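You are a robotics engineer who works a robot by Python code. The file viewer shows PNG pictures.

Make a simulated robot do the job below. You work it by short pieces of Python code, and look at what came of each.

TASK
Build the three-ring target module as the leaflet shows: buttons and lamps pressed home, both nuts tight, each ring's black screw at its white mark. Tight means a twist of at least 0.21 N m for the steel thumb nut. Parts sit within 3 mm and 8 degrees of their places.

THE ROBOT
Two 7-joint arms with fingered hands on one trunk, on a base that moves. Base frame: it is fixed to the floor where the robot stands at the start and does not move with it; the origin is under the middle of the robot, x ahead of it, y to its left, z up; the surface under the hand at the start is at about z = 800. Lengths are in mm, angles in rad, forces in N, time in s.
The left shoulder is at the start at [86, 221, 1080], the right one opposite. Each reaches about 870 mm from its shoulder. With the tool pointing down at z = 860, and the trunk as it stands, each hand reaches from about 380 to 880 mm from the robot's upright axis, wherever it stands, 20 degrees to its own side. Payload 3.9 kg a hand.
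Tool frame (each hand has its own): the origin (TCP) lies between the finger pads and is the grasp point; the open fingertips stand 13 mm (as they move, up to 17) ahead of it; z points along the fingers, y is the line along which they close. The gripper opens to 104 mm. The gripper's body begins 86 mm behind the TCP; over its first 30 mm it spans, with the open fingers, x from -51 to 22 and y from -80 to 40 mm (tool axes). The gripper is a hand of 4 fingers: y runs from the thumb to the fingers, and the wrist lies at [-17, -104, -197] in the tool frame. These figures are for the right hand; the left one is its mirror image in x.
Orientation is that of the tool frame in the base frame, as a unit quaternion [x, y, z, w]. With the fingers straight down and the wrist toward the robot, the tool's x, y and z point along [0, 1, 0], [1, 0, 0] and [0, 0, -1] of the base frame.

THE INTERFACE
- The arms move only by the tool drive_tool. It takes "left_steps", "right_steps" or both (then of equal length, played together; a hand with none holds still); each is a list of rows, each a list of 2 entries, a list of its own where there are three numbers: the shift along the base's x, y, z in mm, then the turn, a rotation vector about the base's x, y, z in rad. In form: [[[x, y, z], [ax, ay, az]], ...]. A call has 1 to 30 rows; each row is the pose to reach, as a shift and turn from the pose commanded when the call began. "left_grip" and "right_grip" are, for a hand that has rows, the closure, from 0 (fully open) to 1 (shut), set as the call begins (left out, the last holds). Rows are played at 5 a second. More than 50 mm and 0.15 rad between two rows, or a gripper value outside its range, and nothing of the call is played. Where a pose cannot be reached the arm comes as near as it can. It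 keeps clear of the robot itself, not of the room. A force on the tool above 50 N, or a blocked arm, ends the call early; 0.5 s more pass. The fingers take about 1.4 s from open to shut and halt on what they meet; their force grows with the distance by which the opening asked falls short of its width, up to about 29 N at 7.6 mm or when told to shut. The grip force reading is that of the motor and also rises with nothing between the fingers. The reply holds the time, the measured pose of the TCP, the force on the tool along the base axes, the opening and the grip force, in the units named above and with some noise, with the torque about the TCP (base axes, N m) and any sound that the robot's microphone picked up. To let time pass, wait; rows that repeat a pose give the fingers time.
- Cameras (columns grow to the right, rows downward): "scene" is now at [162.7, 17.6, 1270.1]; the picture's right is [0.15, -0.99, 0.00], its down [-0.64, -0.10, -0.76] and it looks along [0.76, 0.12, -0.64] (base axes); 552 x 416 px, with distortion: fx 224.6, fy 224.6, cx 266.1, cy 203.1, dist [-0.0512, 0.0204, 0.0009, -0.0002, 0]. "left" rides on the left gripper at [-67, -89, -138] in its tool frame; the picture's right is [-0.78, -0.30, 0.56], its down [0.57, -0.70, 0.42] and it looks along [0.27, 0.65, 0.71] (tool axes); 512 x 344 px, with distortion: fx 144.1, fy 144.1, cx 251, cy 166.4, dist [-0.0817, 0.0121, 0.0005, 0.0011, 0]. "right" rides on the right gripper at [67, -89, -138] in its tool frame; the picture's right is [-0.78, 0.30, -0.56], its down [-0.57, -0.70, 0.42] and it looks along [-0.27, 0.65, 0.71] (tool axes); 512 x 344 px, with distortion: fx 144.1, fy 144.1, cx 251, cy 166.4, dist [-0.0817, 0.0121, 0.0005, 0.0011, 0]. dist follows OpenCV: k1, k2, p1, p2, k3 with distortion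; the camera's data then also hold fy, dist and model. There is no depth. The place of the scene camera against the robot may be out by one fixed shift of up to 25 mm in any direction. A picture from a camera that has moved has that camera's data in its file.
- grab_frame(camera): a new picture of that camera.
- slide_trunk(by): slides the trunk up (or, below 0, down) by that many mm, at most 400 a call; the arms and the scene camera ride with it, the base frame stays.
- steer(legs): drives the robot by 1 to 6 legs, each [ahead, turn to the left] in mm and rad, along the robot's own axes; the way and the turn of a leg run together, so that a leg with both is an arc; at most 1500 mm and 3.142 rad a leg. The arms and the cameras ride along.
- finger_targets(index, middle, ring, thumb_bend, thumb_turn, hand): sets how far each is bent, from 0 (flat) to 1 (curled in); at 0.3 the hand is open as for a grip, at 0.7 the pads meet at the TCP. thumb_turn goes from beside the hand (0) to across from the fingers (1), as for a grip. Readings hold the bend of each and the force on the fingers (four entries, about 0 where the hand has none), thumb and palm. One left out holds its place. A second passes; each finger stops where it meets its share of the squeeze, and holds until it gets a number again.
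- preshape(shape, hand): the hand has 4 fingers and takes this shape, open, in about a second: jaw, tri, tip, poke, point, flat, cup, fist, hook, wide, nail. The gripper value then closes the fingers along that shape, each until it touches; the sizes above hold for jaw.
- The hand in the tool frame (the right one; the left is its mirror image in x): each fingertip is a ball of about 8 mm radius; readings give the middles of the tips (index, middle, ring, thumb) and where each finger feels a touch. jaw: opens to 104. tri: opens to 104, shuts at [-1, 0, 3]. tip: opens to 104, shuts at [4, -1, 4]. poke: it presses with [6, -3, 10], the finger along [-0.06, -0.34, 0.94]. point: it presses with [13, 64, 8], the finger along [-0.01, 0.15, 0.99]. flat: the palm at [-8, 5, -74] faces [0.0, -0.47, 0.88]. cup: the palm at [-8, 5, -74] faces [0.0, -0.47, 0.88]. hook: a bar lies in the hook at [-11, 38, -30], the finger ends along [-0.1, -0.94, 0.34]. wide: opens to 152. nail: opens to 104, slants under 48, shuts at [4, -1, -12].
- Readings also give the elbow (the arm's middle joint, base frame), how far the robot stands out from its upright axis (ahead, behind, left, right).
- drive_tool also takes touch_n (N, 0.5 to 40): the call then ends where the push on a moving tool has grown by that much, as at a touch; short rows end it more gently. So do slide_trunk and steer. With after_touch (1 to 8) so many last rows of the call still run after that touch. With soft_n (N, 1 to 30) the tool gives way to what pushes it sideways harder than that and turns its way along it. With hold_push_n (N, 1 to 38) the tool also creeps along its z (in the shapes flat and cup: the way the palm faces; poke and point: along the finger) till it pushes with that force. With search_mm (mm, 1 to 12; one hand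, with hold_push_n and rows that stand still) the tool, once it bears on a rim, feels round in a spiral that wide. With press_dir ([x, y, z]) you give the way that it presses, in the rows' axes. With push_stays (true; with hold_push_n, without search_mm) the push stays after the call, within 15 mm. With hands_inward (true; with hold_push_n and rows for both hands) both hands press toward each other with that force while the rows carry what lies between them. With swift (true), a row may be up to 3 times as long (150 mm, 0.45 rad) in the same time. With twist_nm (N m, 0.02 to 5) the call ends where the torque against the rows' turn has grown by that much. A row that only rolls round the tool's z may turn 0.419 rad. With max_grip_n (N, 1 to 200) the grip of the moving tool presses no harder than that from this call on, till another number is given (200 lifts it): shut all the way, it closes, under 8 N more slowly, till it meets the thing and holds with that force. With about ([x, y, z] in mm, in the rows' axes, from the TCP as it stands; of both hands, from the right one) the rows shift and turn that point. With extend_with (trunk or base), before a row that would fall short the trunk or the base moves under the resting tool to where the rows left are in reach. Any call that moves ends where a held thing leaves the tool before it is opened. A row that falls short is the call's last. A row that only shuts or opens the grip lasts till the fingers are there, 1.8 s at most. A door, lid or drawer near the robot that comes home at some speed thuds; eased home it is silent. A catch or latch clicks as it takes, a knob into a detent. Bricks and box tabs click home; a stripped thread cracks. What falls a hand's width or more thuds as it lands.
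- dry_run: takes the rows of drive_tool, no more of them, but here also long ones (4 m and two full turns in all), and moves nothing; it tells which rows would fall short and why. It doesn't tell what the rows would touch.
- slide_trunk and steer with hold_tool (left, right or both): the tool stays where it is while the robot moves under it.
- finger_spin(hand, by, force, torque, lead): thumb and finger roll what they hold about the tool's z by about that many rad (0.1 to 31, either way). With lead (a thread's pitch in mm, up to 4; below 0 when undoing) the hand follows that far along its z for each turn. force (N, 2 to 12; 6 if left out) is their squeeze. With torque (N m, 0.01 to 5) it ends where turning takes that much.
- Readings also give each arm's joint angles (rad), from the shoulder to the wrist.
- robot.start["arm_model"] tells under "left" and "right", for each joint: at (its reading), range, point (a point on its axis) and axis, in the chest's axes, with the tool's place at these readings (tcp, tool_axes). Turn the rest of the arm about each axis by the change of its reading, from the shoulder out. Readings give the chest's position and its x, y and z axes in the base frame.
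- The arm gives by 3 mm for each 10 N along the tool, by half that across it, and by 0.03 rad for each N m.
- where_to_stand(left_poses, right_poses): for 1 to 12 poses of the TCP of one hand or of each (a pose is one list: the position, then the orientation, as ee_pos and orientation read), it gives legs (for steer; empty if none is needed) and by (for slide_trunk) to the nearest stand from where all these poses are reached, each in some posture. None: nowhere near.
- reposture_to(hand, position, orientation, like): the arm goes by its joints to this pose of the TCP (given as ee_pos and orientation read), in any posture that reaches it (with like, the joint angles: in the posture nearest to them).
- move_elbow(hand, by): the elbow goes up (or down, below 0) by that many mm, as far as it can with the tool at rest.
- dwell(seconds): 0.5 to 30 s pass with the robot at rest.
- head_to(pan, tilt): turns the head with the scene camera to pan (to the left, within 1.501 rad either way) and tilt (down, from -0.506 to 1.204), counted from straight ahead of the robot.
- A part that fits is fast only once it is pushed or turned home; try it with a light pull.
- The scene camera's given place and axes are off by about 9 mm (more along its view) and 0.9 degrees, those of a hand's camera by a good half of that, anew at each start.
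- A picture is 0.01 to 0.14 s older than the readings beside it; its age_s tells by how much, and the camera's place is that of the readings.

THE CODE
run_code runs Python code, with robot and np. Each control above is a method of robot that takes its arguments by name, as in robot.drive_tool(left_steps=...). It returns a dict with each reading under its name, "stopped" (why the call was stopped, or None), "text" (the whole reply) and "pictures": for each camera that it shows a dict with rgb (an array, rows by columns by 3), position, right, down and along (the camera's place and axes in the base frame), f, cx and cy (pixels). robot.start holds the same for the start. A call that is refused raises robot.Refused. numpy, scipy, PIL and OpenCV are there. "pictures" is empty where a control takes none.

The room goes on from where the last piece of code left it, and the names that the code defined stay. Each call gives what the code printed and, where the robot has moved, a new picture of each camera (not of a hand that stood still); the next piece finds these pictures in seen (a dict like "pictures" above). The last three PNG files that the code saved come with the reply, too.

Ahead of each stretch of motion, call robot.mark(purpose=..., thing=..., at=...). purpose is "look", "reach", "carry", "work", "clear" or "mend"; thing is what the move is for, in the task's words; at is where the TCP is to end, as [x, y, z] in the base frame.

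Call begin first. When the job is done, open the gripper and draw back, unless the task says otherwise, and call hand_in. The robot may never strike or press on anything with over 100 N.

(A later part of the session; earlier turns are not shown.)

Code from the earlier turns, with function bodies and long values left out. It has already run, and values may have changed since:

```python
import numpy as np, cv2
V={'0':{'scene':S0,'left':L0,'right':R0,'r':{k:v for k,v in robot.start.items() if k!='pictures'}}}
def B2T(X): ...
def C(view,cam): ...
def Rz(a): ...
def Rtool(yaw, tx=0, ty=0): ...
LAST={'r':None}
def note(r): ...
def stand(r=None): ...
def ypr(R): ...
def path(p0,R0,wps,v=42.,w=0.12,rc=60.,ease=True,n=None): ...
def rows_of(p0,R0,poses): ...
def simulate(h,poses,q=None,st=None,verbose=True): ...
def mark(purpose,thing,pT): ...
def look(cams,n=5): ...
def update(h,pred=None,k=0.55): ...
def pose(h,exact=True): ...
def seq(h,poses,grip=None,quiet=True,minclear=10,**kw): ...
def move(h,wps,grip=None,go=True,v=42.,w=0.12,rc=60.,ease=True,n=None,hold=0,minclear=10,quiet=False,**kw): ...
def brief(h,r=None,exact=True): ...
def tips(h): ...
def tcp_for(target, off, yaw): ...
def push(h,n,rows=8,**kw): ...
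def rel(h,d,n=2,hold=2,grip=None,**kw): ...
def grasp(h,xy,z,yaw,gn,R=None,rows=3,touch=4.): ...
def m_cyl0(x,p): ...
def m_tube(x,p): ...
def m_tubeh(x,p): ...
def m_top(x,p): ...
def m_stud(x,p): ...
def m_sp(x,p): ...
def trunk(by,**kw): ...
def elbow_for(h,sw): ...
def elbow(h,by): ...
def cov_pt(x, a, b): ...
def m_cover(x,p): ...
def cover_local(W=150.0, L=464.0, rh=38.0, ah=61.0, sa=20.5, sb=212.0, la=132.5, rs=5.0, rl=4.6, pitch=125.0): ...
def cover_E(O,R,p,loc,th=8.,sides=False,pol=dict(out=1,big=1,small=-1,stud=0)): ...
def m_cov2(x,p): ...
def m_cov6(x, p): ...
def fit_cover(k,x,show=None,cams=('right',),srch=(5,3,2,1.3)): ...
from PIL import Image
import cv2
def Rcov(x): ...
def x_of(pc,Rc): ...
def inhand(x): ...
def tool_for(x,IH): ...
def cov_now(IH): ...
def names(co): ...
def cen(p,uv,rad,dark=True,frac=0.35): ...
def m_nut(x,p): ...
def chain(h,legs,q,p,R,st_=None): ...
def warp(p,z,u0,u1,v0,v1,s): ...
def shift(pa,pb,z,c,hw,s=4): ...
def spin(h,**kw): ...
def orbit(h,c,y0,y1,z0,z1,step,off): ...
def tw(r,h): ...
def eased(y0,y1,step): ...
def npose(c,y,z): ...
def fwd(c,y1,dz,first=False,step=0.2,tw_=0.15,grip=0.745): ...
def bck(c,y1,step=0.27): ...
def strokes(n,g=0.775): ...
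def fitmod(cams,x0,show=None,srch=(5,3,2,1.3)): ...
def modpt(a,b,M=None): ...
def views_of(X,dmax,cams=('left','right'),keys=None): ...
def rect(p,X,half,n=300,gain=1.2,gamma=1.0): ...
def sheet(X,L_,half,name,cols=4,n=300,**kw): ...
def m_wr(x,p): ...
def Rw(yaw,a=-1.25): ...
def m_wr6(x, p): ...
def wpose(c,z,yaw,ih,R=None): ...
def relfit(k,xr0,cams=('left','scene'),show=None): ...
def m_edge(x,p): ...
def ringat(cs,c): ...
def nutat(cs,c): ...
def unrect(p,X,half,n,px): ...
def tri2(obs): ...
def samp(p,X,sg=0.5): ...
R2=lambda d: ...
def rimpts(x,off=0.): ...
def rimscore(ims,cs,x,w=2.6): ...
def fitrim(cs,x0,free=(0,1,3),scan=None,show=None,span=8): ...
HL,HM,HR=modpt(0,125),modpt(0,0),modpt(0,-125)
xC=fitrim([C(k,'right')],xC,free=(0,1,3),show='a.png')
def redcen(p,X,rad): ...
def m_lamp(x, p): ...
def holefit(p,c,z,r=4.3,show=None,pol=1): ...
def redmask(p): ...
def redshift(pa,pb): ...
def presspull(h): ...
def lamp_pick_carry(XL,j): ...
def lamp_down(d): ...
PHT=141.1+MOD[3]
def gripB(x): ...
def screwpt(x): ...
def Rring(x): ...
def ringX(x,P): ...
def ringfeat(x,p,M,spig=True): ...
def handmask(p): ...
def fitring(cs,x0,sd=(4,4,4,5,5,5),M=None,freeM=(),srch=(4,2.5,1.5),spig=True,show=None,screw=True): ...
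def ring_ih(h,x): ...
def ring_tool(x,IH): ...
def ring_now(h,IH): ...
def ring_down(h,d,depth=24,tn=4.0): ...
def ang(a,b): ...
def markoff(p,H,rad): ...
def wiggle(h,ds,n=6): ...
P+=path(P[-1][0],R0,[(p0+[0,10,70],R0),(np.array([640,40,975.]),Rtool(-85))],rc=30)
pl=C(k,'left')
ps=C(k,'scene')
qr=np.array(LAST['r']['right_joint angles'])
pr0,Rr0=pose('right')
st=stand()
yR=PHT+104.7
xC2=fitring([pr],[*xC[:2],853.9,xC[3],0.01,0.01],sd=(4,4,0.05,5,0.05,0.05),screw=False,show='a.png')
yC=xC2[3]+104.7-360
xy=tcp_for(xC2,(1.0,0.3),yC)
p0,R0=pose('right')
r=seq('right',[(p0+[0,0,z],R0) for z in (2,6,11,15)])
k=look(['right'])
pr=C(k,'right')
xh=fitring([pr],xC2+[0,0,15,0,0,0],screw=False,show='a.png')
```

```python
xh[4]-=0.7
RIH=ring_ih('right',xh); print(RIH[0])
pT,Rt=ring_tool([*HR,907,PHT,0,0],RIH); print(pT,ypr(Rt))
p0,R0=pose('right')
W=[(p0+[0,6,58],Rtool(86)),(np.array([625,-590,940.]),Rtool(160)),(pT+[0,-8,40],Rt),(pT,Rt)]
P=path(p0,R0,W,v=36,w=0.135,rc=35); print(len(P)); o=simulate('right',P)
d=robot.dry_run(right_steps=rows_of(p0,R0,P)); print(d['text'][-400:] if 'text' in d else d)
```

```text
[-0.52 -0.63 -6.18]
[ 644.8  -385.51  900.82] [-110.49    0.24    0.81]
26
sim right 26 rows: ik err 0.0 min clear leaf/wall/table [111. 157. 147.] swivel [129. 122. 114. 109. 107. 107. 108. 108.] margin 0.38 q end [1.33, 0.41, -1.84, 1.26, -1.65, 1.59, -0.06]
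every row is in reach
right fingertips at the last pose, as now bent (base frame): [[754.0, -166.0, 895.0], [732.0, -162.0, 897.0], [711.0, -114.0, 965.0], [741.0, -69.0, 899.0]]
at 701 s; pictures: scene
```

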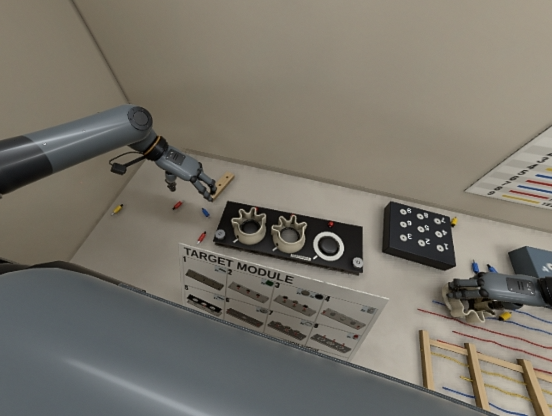

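```python
mark('carry','cream ring',pT-[0,0,20])
r=seq('right',P)
k=look(['scene','left','right']); pl=C(k,'left'); ps=C(k,'scene'); pr=C(k,'right'); x0=ring_now('right',RIH); print(x0)
xh=fitring([pr],x0,sd=(2,2,0.5,1,0.5,0.5),spig=False,screw=False,show='a.png')
xs_=fitring([ps],x0,sd=(2,2,0.3,1,0.3,0.3),spig=False,screw=False,show='b.png')
print('M ring in right cam',fitring([pr],[*HM,886.4,143.4,0.01,0.01],sd=(3,3,0.05,2,0.05,0.05),spig=False,screw=False)[:2]-HM)
print('M ring in scene',fitring([ps],[*HM,886.4,143.4,0.01,0.01],sd=(3,3,0.05,2,0.05,0.05),spig=False,screw=False)[:2]-HM)
print(markoff(ps,HR,5),markoff(ps,HM,5))
```

```text
R t 706.1 [ 644.34 -386.62  901.57] ypr [-110.59    0.1     0.74] F [ 0.37 -0.15 -0.5 ] M [0.04, -0.01, 0.01] gap 82.5 gf 13.5 [6.2, 6.8, 0.0, 0.0, 13.5, 0.0] sw 108 q6 1.58 mg 0.42
   > right_touch: [[8.8, 38.0, -4.9], [-10.4, 37.7, 4.0], -, [-0.6, -44.0, 0.0]]
[ 643.99 -385.84  907.75  143.95   -0.12   -0.1 ]
ring [ 643.7 -386.2  907.7  144.3   -1.3    0.7] +- [0.3 0.4 0.6 0.3 1.  0.5] n [(0, 0, 53)] mad 0.12
ring [ 639.7 -385.9  907.7  145.9   -0.3   -0. ] +- [0.6 0.5 0.4 0.8 0.5 0.4] n [(0, 0, 24)] mad 0.23
ring [ 638.4 -259.2  886.4  143.5    0.     0. ] +- [0.1 0.1 0.1 0.2 0.1 0.1] n [(0, 0, 42)] mad 0.12
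M ring in right cam [0.43 0.74]
ring [ 637.4 -260.2  886.4  143.6    0.     0. ] +- [0.3 0.3 0.1 0.6 0.1 0.1] n [(0, 0, 47)] mad 0.10
M ring in scene [-0.61 -0.31]
(array([ 2.03, -0.49]), 52.75) (array([ 2.14, -1.06]), 58.1875)
at 706 s; pictures: scene, right, a.png, b.png
```

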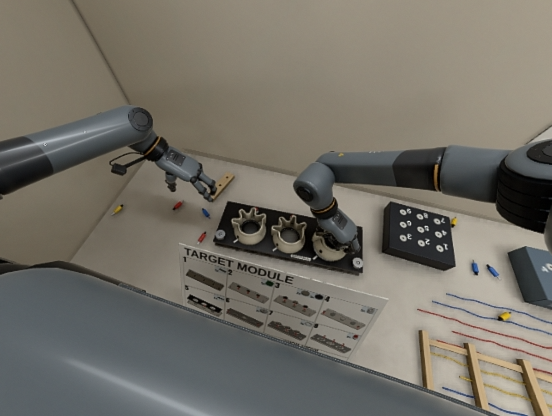

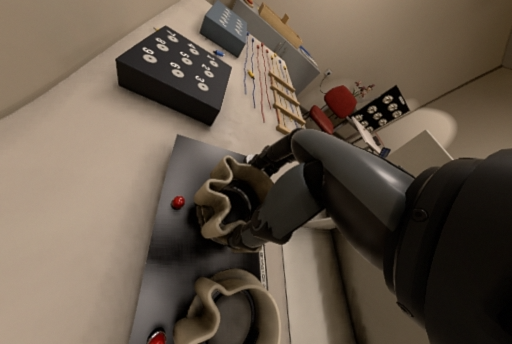

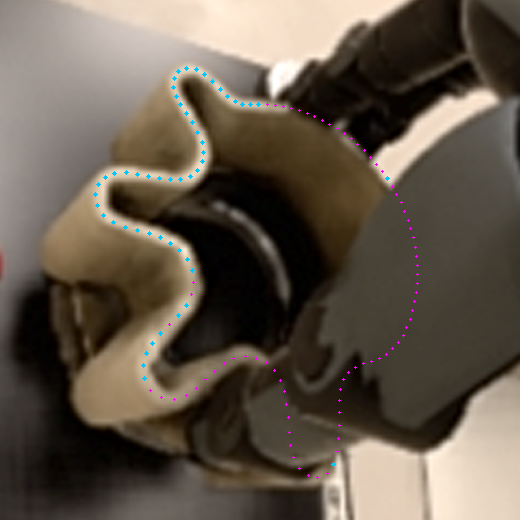

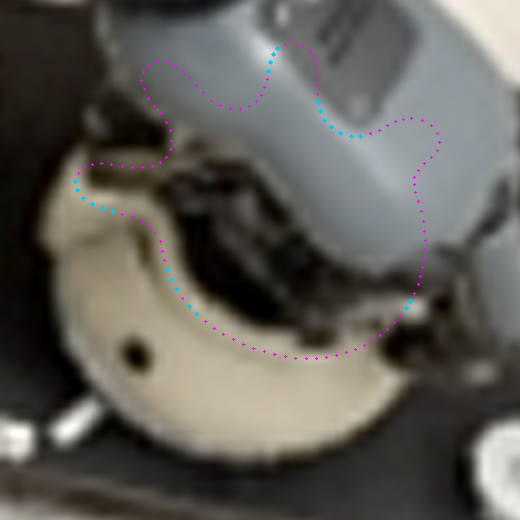

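```python
M0=np.array(B2T(LAST['r']['right_torque'])); F0=np.array(B2T(LAST['r']['right_ft_force']))
r=ring_down('right',(0.5,1.4),depth=26); print(ring_now('right',RIH))
def contact(r,h,F0,M0,z=-0.047):
    F=B2T(r[h+'_ft_force'])-F0; M=B2T(r[h+'_torque'])-M0
    print('contact force',F,'at (u,v) mm',1000*(z*F[0]-M[1])/F[2],1000*(M[0]+z*F[1])/F[2])
contact(r,'right',np.array([0,0,-1.]),np.array([0.02,0,0.]))
```

```text
R t 708.6 [ 645.3  -383.06  891.77] ypr [-110.68    0.28    0.65] F [-0.41  0.59  1.2 ] M [0.1, -0.03, 0.0] gap 82.1 gf 14.2 [6.2, 7.0, 0.0, 0.0, 13.1, 0.0] sw 108 q6 1.57 mg 0.44
   > right_touch: [[9.4, 37.5, -4.2], [-9.7, 37.7, 3.9], -, [0.1, -44.0, 0.9]]
   > stopped in row 10 (right hand): the force on the tool changed by as much as was asked; the commanded pose now lies on the row's line, as far along as the tool got
[ 644.96 -382.29  897.95  143.87   -0.14    0.09]
contact force [-0.41  0.59  2.2 ] at (u,v) mm 21.387959225414406 22.106433879870863
at 709 s; pictures: scene, right
```

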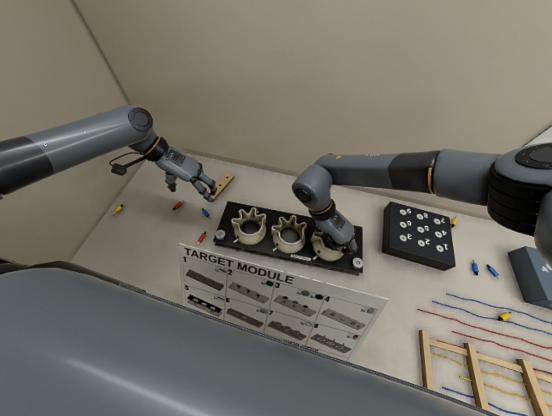

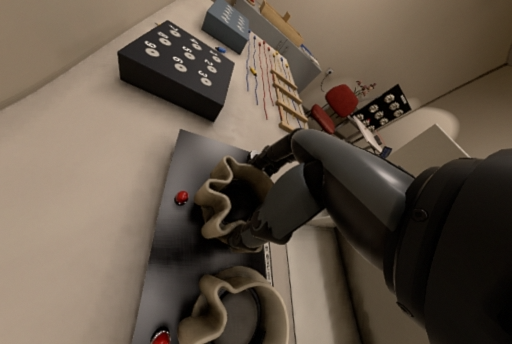

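```python
mark('work','cream ring',pose('right')[0]-[1,2,10])
r=wiggle('right',[(-0.4,-0.7),(-0.8,-1.4),(-1.1,-2.1),(-1.3,-2.6),(-1.3,-2.6),(-1.0,-2.1),(-1.0,-2.1),(-1.0,-2.1)],n=5)
contact(r,'right',np.array([0,0,-1.]),np.array([0.02,0,0.]))
```

```text
R t 710.6 [ 644.53 -386.4   882.94] ypr [-110.69    0.07    0.67] F [ 0.37  0.39 -1.5 ] M [-0.04, -0.01, 0.01] gap 82.1 gf 13.8 [5.8, 7.2, 0.1, 0.0, 12.9, 0.0] sw 108 q6 1.56 mg 0.45
   > right_touch: [[9.1, 39.2, -5.0], [-10.6, 38.3, 4.5], -, [-0.4, -43.3, 0.7]]
[ 644.19 -385.61  889.12  143.86   -0.19   -0.11]
contact force [ 0.37  0.39 -0.5 ] at (u,v) mm 20.05245887399977 147.22098158992273
at 711 s; pictures: scene, right
```

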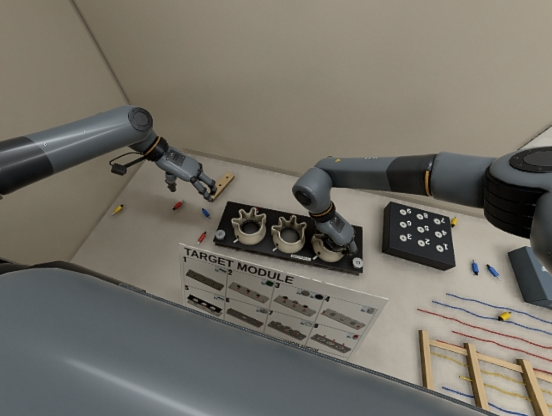

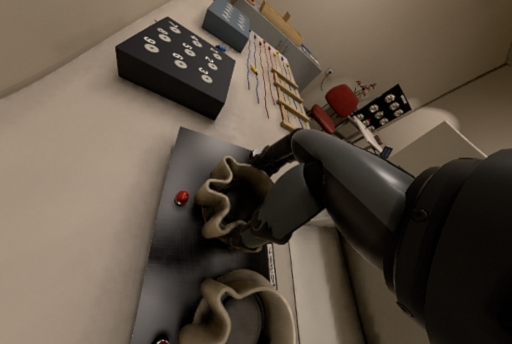

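```python
p0,R0=pose('right')
mark('carry','cream ring',p0+[0,0,-3])
r=seq('right',[(p0+[0,0,-z],R0) for z in (1,2,3,4,5,6)],touch_n=3.5)
print(pose('right')[0])
print(ring_now('right',RIH))
```

```text
R t 712.1 [ 644.47 -386.61  881.75] ypr [-110.68   -0.02    0.67] F [-0.67  0.48  1.3 ] M [-0.09, 0.01, -0.02] gap 82.1 gf 14.0 [6.5, 7.4, 0.1, 0.1, 13.2, 0.0] sw 108 q6 1.56 mg 0.45
   > right_touch: [[9.9, 37.8, -5.3], [-9.7, 37.0, 3.5], -, [0.4, -44.5, -0.3]]
   > stopped in row 5 (right hand): the force on the tool changed by as much as was asked; the commanded pose now lies on the row's line, as far along as the tool got
[ 644.47 -386.61  881.75]
[ 644.13 -385.81  887.93  143.86   -0.22   -0.2 ]
at 712 s; pictures: scene
```

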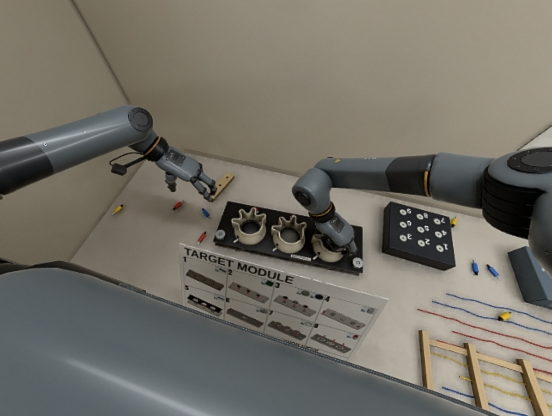

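```python
import inspect
p0,R0=pose('right')
mark('work','cream ring',p0+[0,0,-1.5])
r=wiggle('right',[(0,0)]*4,n=6)
k=look(['scene','right','left'])
x=ring_now('right',RIH)
xx=fitring([C(k,'right'),C(k,'scene')],x,sd=(3,3,2,5,2,2),spig=False,screw=False,show='fr.png')
```

```text
R t 713.5 [ 644.9  -385.32  881.07] ypr [-110.66   -0.19    0.76] F [-0.91  0.15  4.  ] M [-0.19, 0.0, -0.04] gap 82.0 gf 13.4 [7.4, 7.6, 0.0, 0.0, 13.3, 0.1] sw 108 q6 1.56 mg 0.44
   > right_touch: [[9.8, 37.5, -6.1], [-9.8, 38.0, 3.7], -, [0.0, -44.6, 0.2]]
[ 644.57 -384.51  887.24  143.88   -0.2    -0.38]
ring [ 644.1 -385.4  884.8  144.4    1.5   -1.1] +- [0.4 0.6 1.1 0.3 1.3 0.7] n [(0, 0, 54), (1, 0, 3)] mad 0.17
at 713 s; pictures: scene, fr.png
```

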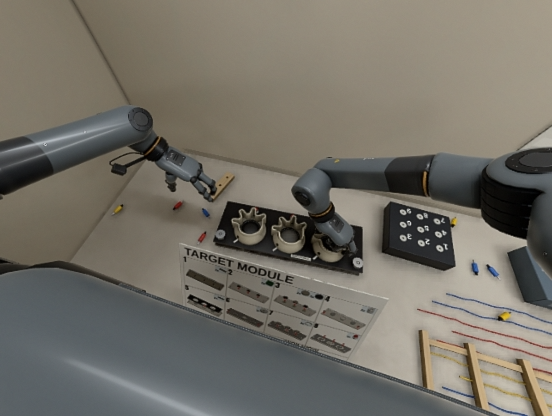

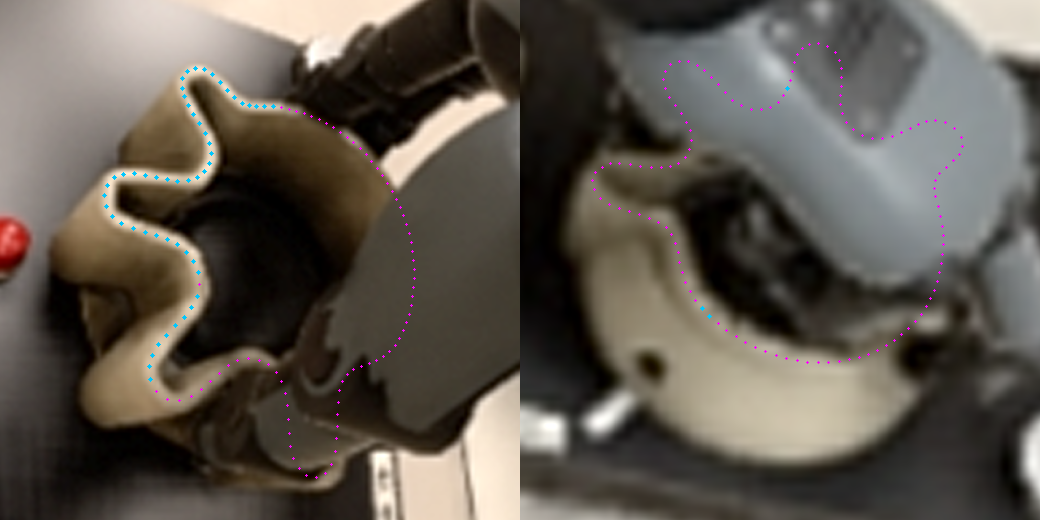

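```python
p0,R0=pose('right')
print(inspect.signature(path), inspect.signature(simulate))
try:
    print(move('right',[(p0+[0,0,70],R0),(np.array([635.,-520,985]),Rtool(-150))],go=False))
except Exception as e:
    print('ERR',e)
```

```text
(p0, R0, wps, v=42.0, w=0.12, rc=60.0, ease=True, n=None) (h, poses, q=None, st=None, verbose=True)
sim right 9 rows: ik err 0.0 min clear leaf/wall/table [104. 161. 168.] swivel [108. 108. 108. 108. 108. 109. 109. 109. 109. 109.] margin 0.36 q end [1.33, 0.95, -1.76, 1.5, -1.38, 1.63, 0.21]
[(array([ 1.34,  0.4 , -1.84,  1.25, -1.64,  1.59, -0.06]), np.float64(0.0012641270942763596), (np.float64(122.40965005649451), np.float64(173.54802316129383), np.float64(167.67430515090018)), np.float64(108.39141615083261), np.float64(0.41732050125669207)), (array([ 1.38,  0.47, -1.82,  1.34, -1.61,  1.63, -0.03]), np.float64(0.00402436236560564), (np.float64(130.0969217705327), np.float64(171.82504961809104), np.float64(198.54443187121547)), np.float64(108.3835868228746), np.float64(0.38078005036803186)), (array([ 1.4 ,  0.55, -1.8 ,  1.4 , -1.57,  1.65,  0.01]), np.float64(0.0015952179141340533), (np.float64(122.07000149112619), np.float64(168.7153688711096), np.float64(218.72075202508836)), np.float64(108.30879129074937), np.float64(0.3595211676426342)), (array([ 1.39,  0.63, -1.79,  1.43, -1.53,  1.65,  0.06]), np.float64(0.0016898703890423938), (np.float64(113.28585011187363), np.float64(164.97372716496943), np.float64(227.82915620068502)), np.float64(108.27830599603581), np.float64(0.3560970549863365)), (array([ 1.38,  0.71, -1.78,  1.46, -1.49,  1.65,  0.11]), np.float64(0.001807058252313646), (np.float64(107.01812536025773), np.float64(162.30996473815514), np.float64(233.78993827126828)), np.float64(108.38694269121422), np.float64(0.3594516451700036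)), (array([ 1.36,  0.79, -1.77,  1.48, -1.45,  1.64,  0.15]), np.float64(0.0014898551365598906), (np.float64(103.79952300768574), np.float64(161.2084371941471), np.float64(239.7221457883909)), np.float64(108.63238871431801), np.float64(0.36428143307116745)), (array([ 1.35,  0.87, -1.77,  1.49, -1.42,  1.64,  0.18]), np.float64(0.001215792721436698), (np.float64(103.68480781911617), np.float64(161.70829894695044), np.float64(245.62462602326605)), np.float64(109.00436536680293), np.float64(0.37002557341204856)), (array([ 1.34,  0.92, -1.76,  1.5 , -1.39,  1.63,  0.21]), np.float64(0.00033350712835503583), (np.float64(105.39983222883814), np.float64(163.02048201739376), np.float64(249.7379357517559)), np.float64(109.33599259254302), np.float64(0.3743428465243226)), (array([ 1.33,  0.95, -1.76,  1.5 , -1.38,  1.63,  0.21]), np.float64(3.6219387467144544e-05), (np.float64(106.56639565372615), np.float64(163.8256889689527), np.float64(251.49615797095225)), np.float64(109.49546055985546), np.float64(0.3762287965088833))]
at 713 s; pictures: none, as the robot has not moved
```

```python
p0,R0=pose('right')
mark('clear','cream ring',p0+[0,0,30])
r=seq('right',[(p0+[0,0,z],R0) for z in (0.3,1,4,14,30)],grip=0.04,max_grip_n=200)
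k=look(['scene','right'])
xx=fitring([C(k,'right'),C(k,'scene')],[*HR[:2],886.4,PHT,0.01,0.01],sd=(3,3,2,5,2,2),spig=False,screw=False,show='fr.png')
```

```text
R t 720.5 [ 644.59 -385.65  910.4 ] ypr [-110.7     0.06    0.73] F [0.98 0.04 0.3 ] M [0.01, 0.04, -0.01] gap 94.2 gf 0.1 [0.0, 0.0, 0.1, 0.0, 0.0, 0.1] sw 108 q6 1.59 mg 0.42
ring [ 643.9 -385.7  885.9  142.8    0.2   -1. ] +- [0.2 0.2 0.4 0.2 0.6 0.5] n [(0, 0, 66), (1, 0, 26)] mad 0.11
at 721 s; pictures: scene, right, fr.png
```

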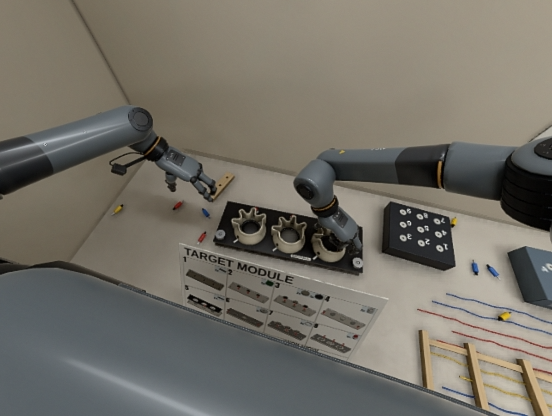

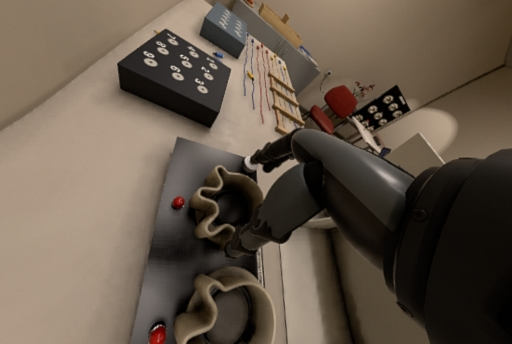

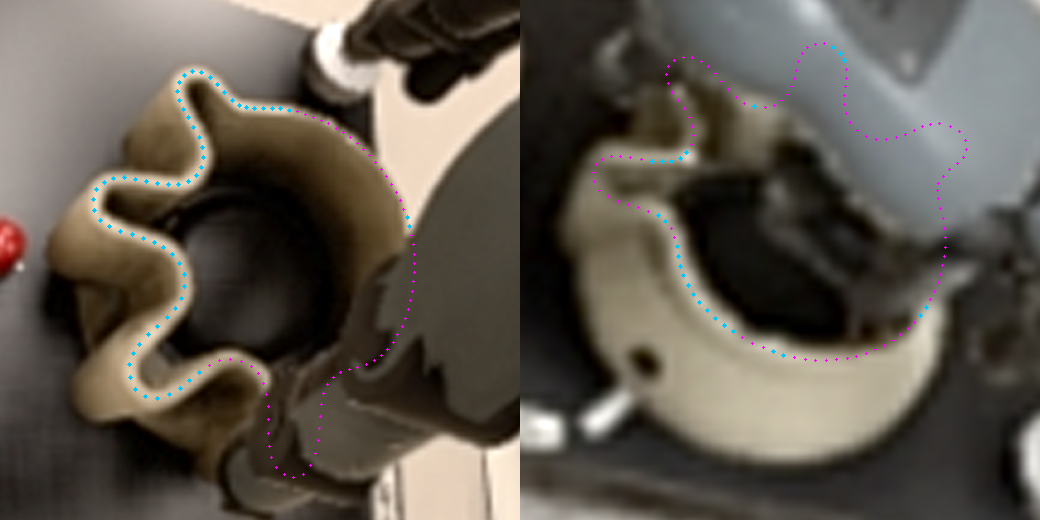

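```python
p0,R0=pose('right')
tgt=np.array([632.,-560,985])
wps=[(p0+[0,0,50],R0),(tgt,Rtool(-160))]
_=move('right',wps,go=False)
mark('clear','cream ring',tgt)
r=move('right',wps,grip=0.0)
```

```text
sim right 10 rows: ik err 0.0 min clear leaf/wall/table [104. 162. 197.] swivel [108. 108. 108. 108. 109. 109. 110. 110. 111. 111. 111.] margin 0.35 q end [1.29, 1.06, -1.76, 1.49, -1.32, 1.61, 0.24]
sim right 10 rows: ik err 0.0 min clear leaf/wall/table [104. 162. 197.] swivel [108. 108. 108. 108. 109. 109. 110. 110. 111. 111. 111.] margin 0.35 q end [1.29, 1.06, -1.76, 1.49, -1.32, 1.61, 0.24]
R t 723.1 [ 632.86 -560.41  983.74] ypr [-160.03    0.22   -0.07] F [-0.07  0.35  0.2 ] M [-0.02, -0.01, 0.0] gap 101.0 gf 0.0 [0.0, 0.0, 0.0, 0.1, 0.1, 0.0] sw 110 q6 1.60 mg 0.40
at 723 s; pictures: scene, right
```

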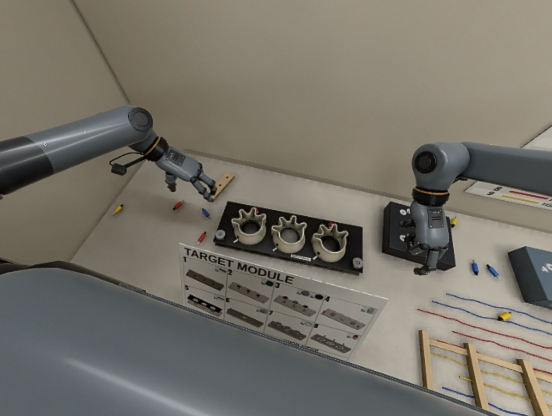

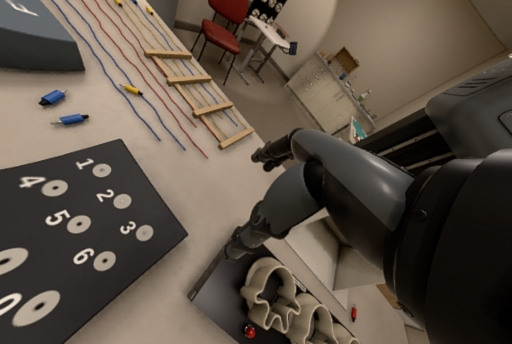

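```python
k=look(['scene','right','left'],n=8)
for nm,H in (('L',HL),('M',HM),('R',HR)):
    print(nm,np.round(H,1))
    xx=fitring([C(k,'scene')],[*H[:2],886.4,PHT,0.01,0.01],sd=(3,3,2,5,2,2),spig=False,screw=False)
p=C(k,'scene')
im=np.asarray(p['rgb'])
def crop(im,box,s,name,gain=1.3,gamma=0.8):
    x0,y0,x1,y1=box
    t=(np.clip(np.asarray(im,float)[y0:y1,x0:x1]*gain/255,0,1)**gamma*255).astype(np.uint8)
    Image.fromarray(cv2.resize(t,None,fx=s,fy=s,interpolation=cv2.INTER_CUBIC)).save(name)
crop(im,(205,190,375,285),7,'fin1.png')
crop(im,(170,235,400,370),6,'fin2.png')
crop(np.asarray(C(k,'left')['rgb']),(0,0,512,344),2,'fin3.png')
```

```text
L [ 631.6 -135.1]
ring [ 631.4 -135.6  885.8  147.8   -1.     0.1] +- [1.1 0.5 2.3 0.5 0.9 0.9] n [(0, 0, 108)] mad 0.11
M [ 638.  -259.9]
ring [ 637.1 -260.2  886.1  144.1   -0.4    1.6] +- [1.  0.2 2.1 0.5 0.8 1.1] n [(0, 0, 105)] mad 0.10
R [ 644.4 -384.7]
ring [ 643.5 -385.   886.7  142.6   -1.2    0.7] +- [1.1 0.5 2.1 0.4 0.8 0.9] n [(0, 0, 105)] mad 0.11
at 723 s; pictures: fin1.png, fin2.png, fin3.png
```

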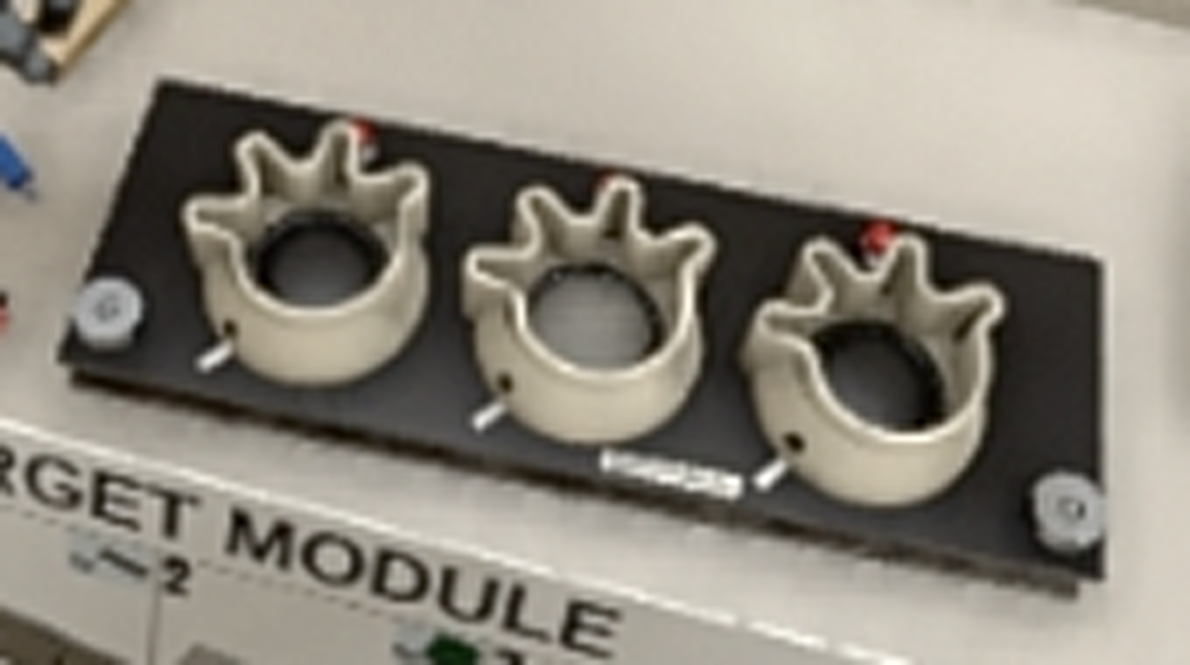

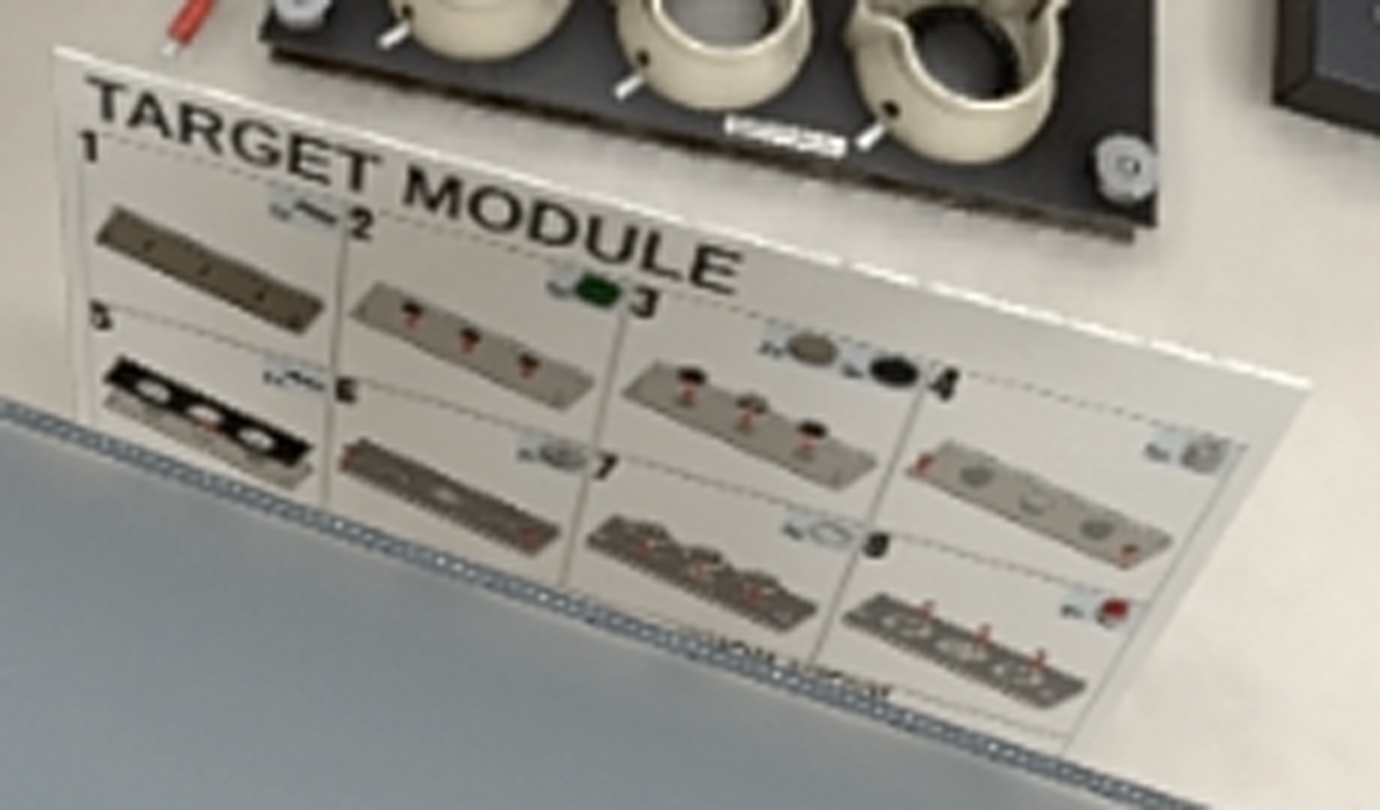

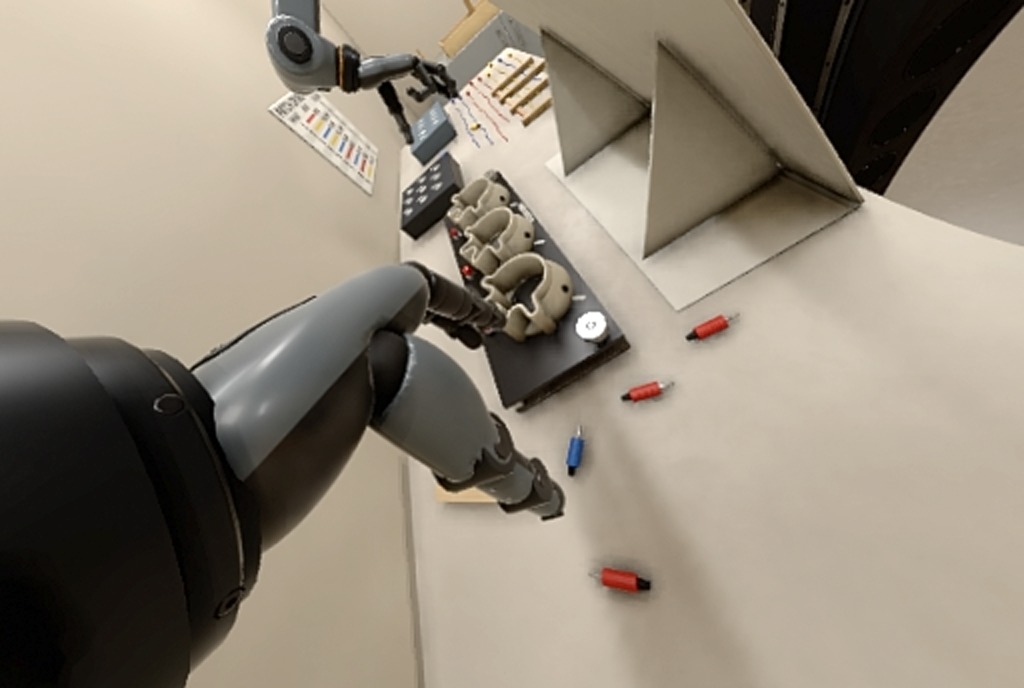

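```python
print(list(V.keys())[:40])
st=robot.start['pictures']
print(st.keys())
crop(np.asarray(st['scene']['rgb']),(0,0,552,416),2,'s0.png',gain=1.1,gamma=0.9)
crop(im,(0,0,552,416),2,'s1.png',gain=1.1,gamma=0.9)
```

```text
(p, H, rad)
['0', '1', '2', '3', '4', '5', '6', '7', '8', '9', '10', '11', '12', '13', '14', '16', '17', '18', '19', '20', '21', '22', '23', '24', '25', '26', '27', '28', '29', '30', '31', '32', '33', '34', '35', '36', '37', '38', '39', '40']
dict_keys(['scene', 'right', 'left'])
at 723 s; pictures: s0.png, s1.png
```

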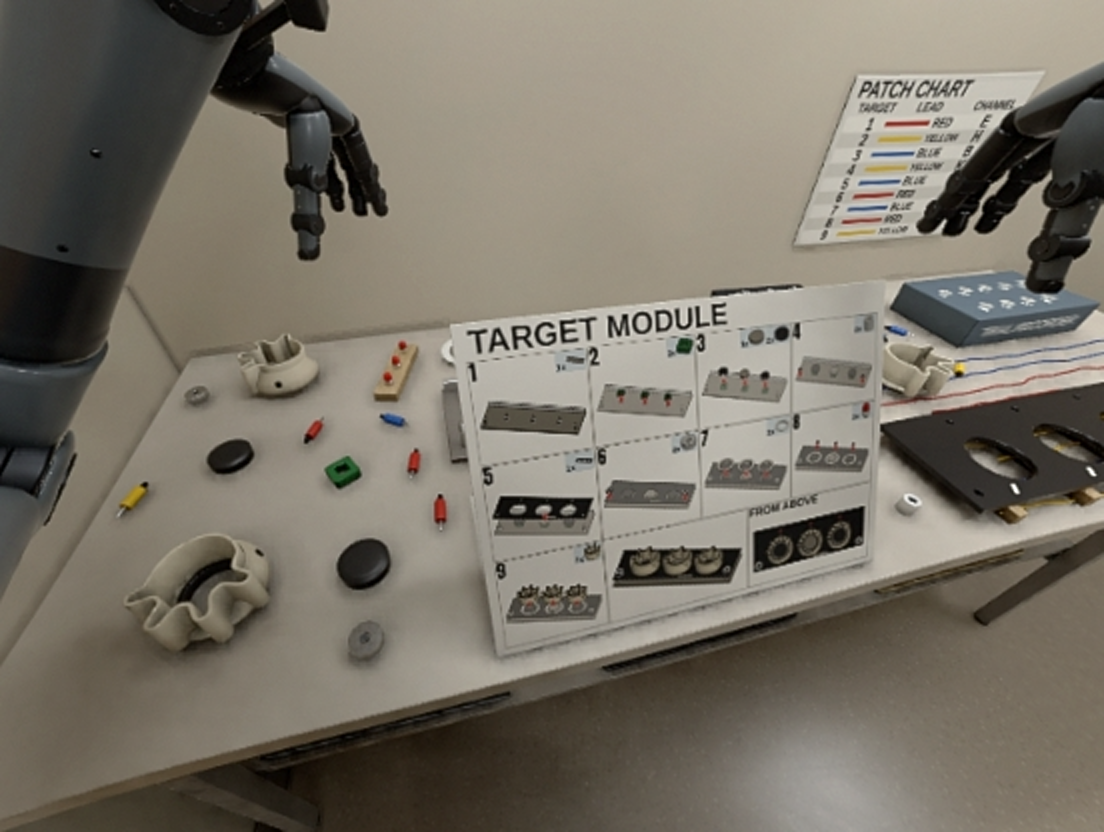

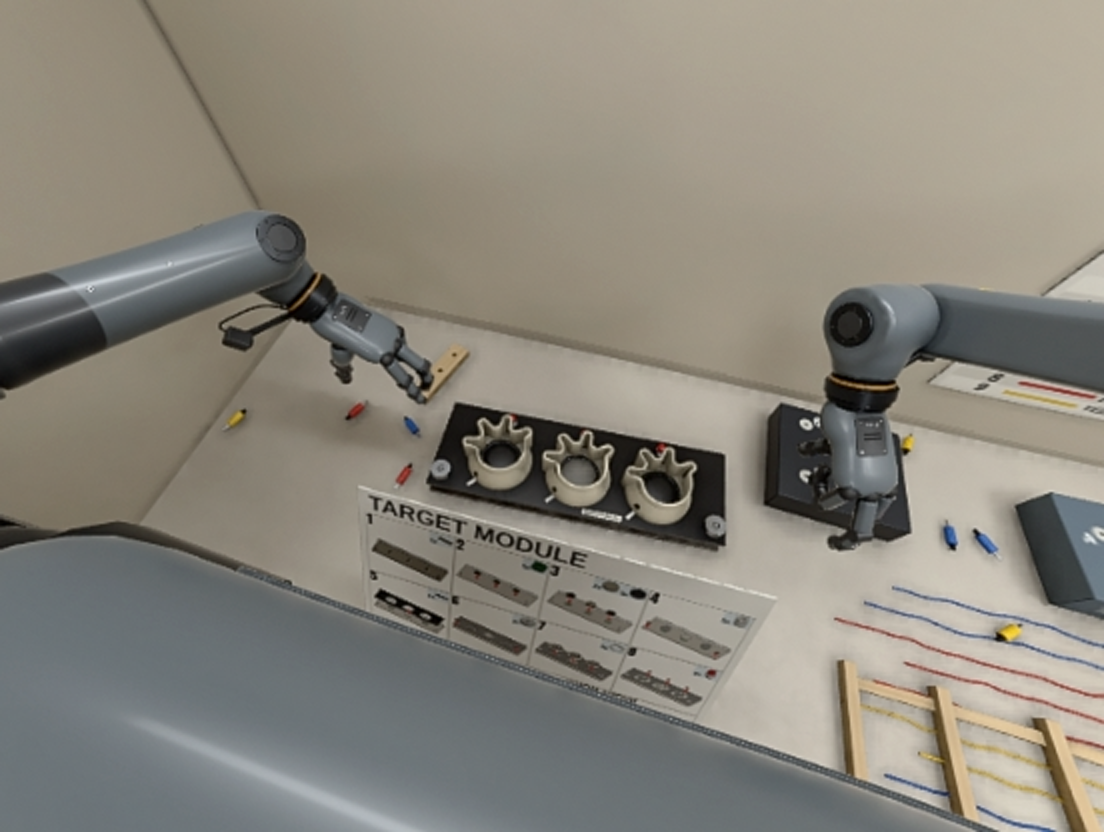

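```python
p=C(k,'scene')
for nm,H in (('L',HL),('M',HM),('R',HR)):
    off,a=markoff(p,np.array(H[:2]),0)
    P=np.array(H[:2])+62.1*R2(PHT)[:,0]+off
    x=fitring([p],[*H[:2],886.4,PHT,0.01,0.01],sd=(3,3,2,5,2,2),spig=False,screw=True)
    d=P-np.array(H[:2])
    print(nm,'mark off',np.round(off,1),'mark angle %.1f'%(np.degrees(np.arctan2(d[1],d[0]))%360),'screw angle %.1f'%x[3])
pl=C(k,'left')
x=fitring([p,pl],[*HL[:2],886.4,146,0.01,0.01],sd=(3,3,2,5,2,2),spig=False,screw=True,show='fl.png')
```

```text
ring [ 631.8 -135.3  884.9  147.8   -1.     1.3] +- [1.2 0.6 2.6 0.5 0.9 1. ] n [(0, 0, 108), (0, 's', 1)] mad 0.14
L mark off [ 2.8 -1.8] mark angle 143.8 screw angle 147.8
ring [ 637.2 -260.1  886.   143.8   -0.2    2.5] +- [1.  0.2 2.1 0.5 0.8 1.1] n [(0, 0, 101), (0, 's', 1)] mad 0.10
M mark off [ 1.9 -1. ] mark angle 143.7 screw angle 143.8
ring [ 642.7 -384.6  888.3  142.7   -1.4    1. ] +- [1.3 0.6 2.5 0.4 0.8 0.9] n [(0, 0, 104), (0, 's', 1)] mad 0.11
R mark off [ 2.2 -0.8] mark angle 143.5 screw angle 142.7
ring [ 632.8 -135.3  885.1  147.1    0.2    0.3] +- [0.2 0.2 0.3 0.3 0.4 0.4] n [(0, 0, 110), (0, 's', 1), (1, 0, 85), (1, 's', 1)] mad 0.29
at 723 s; pictures: fl.png
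```

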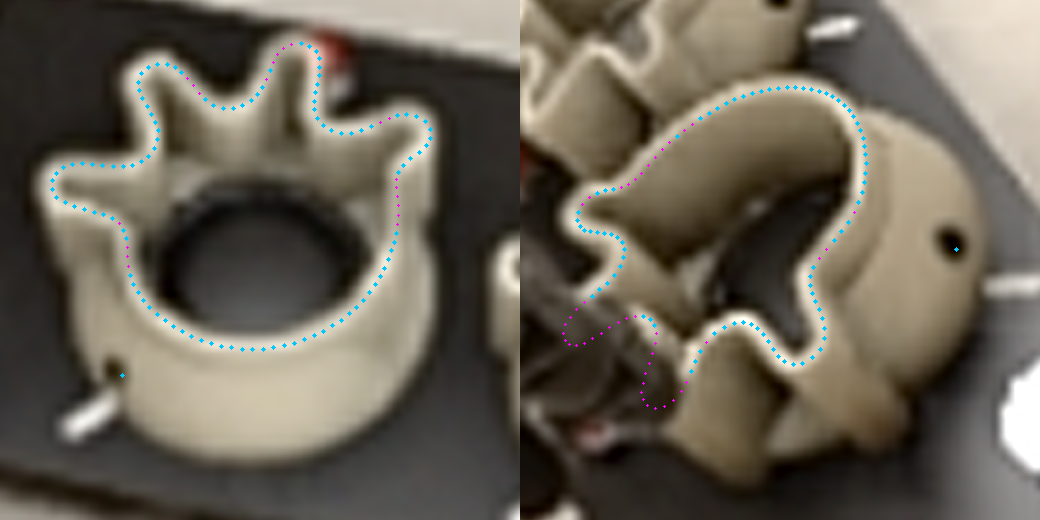

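Request:
hand_in()

```text
Handed in.
```

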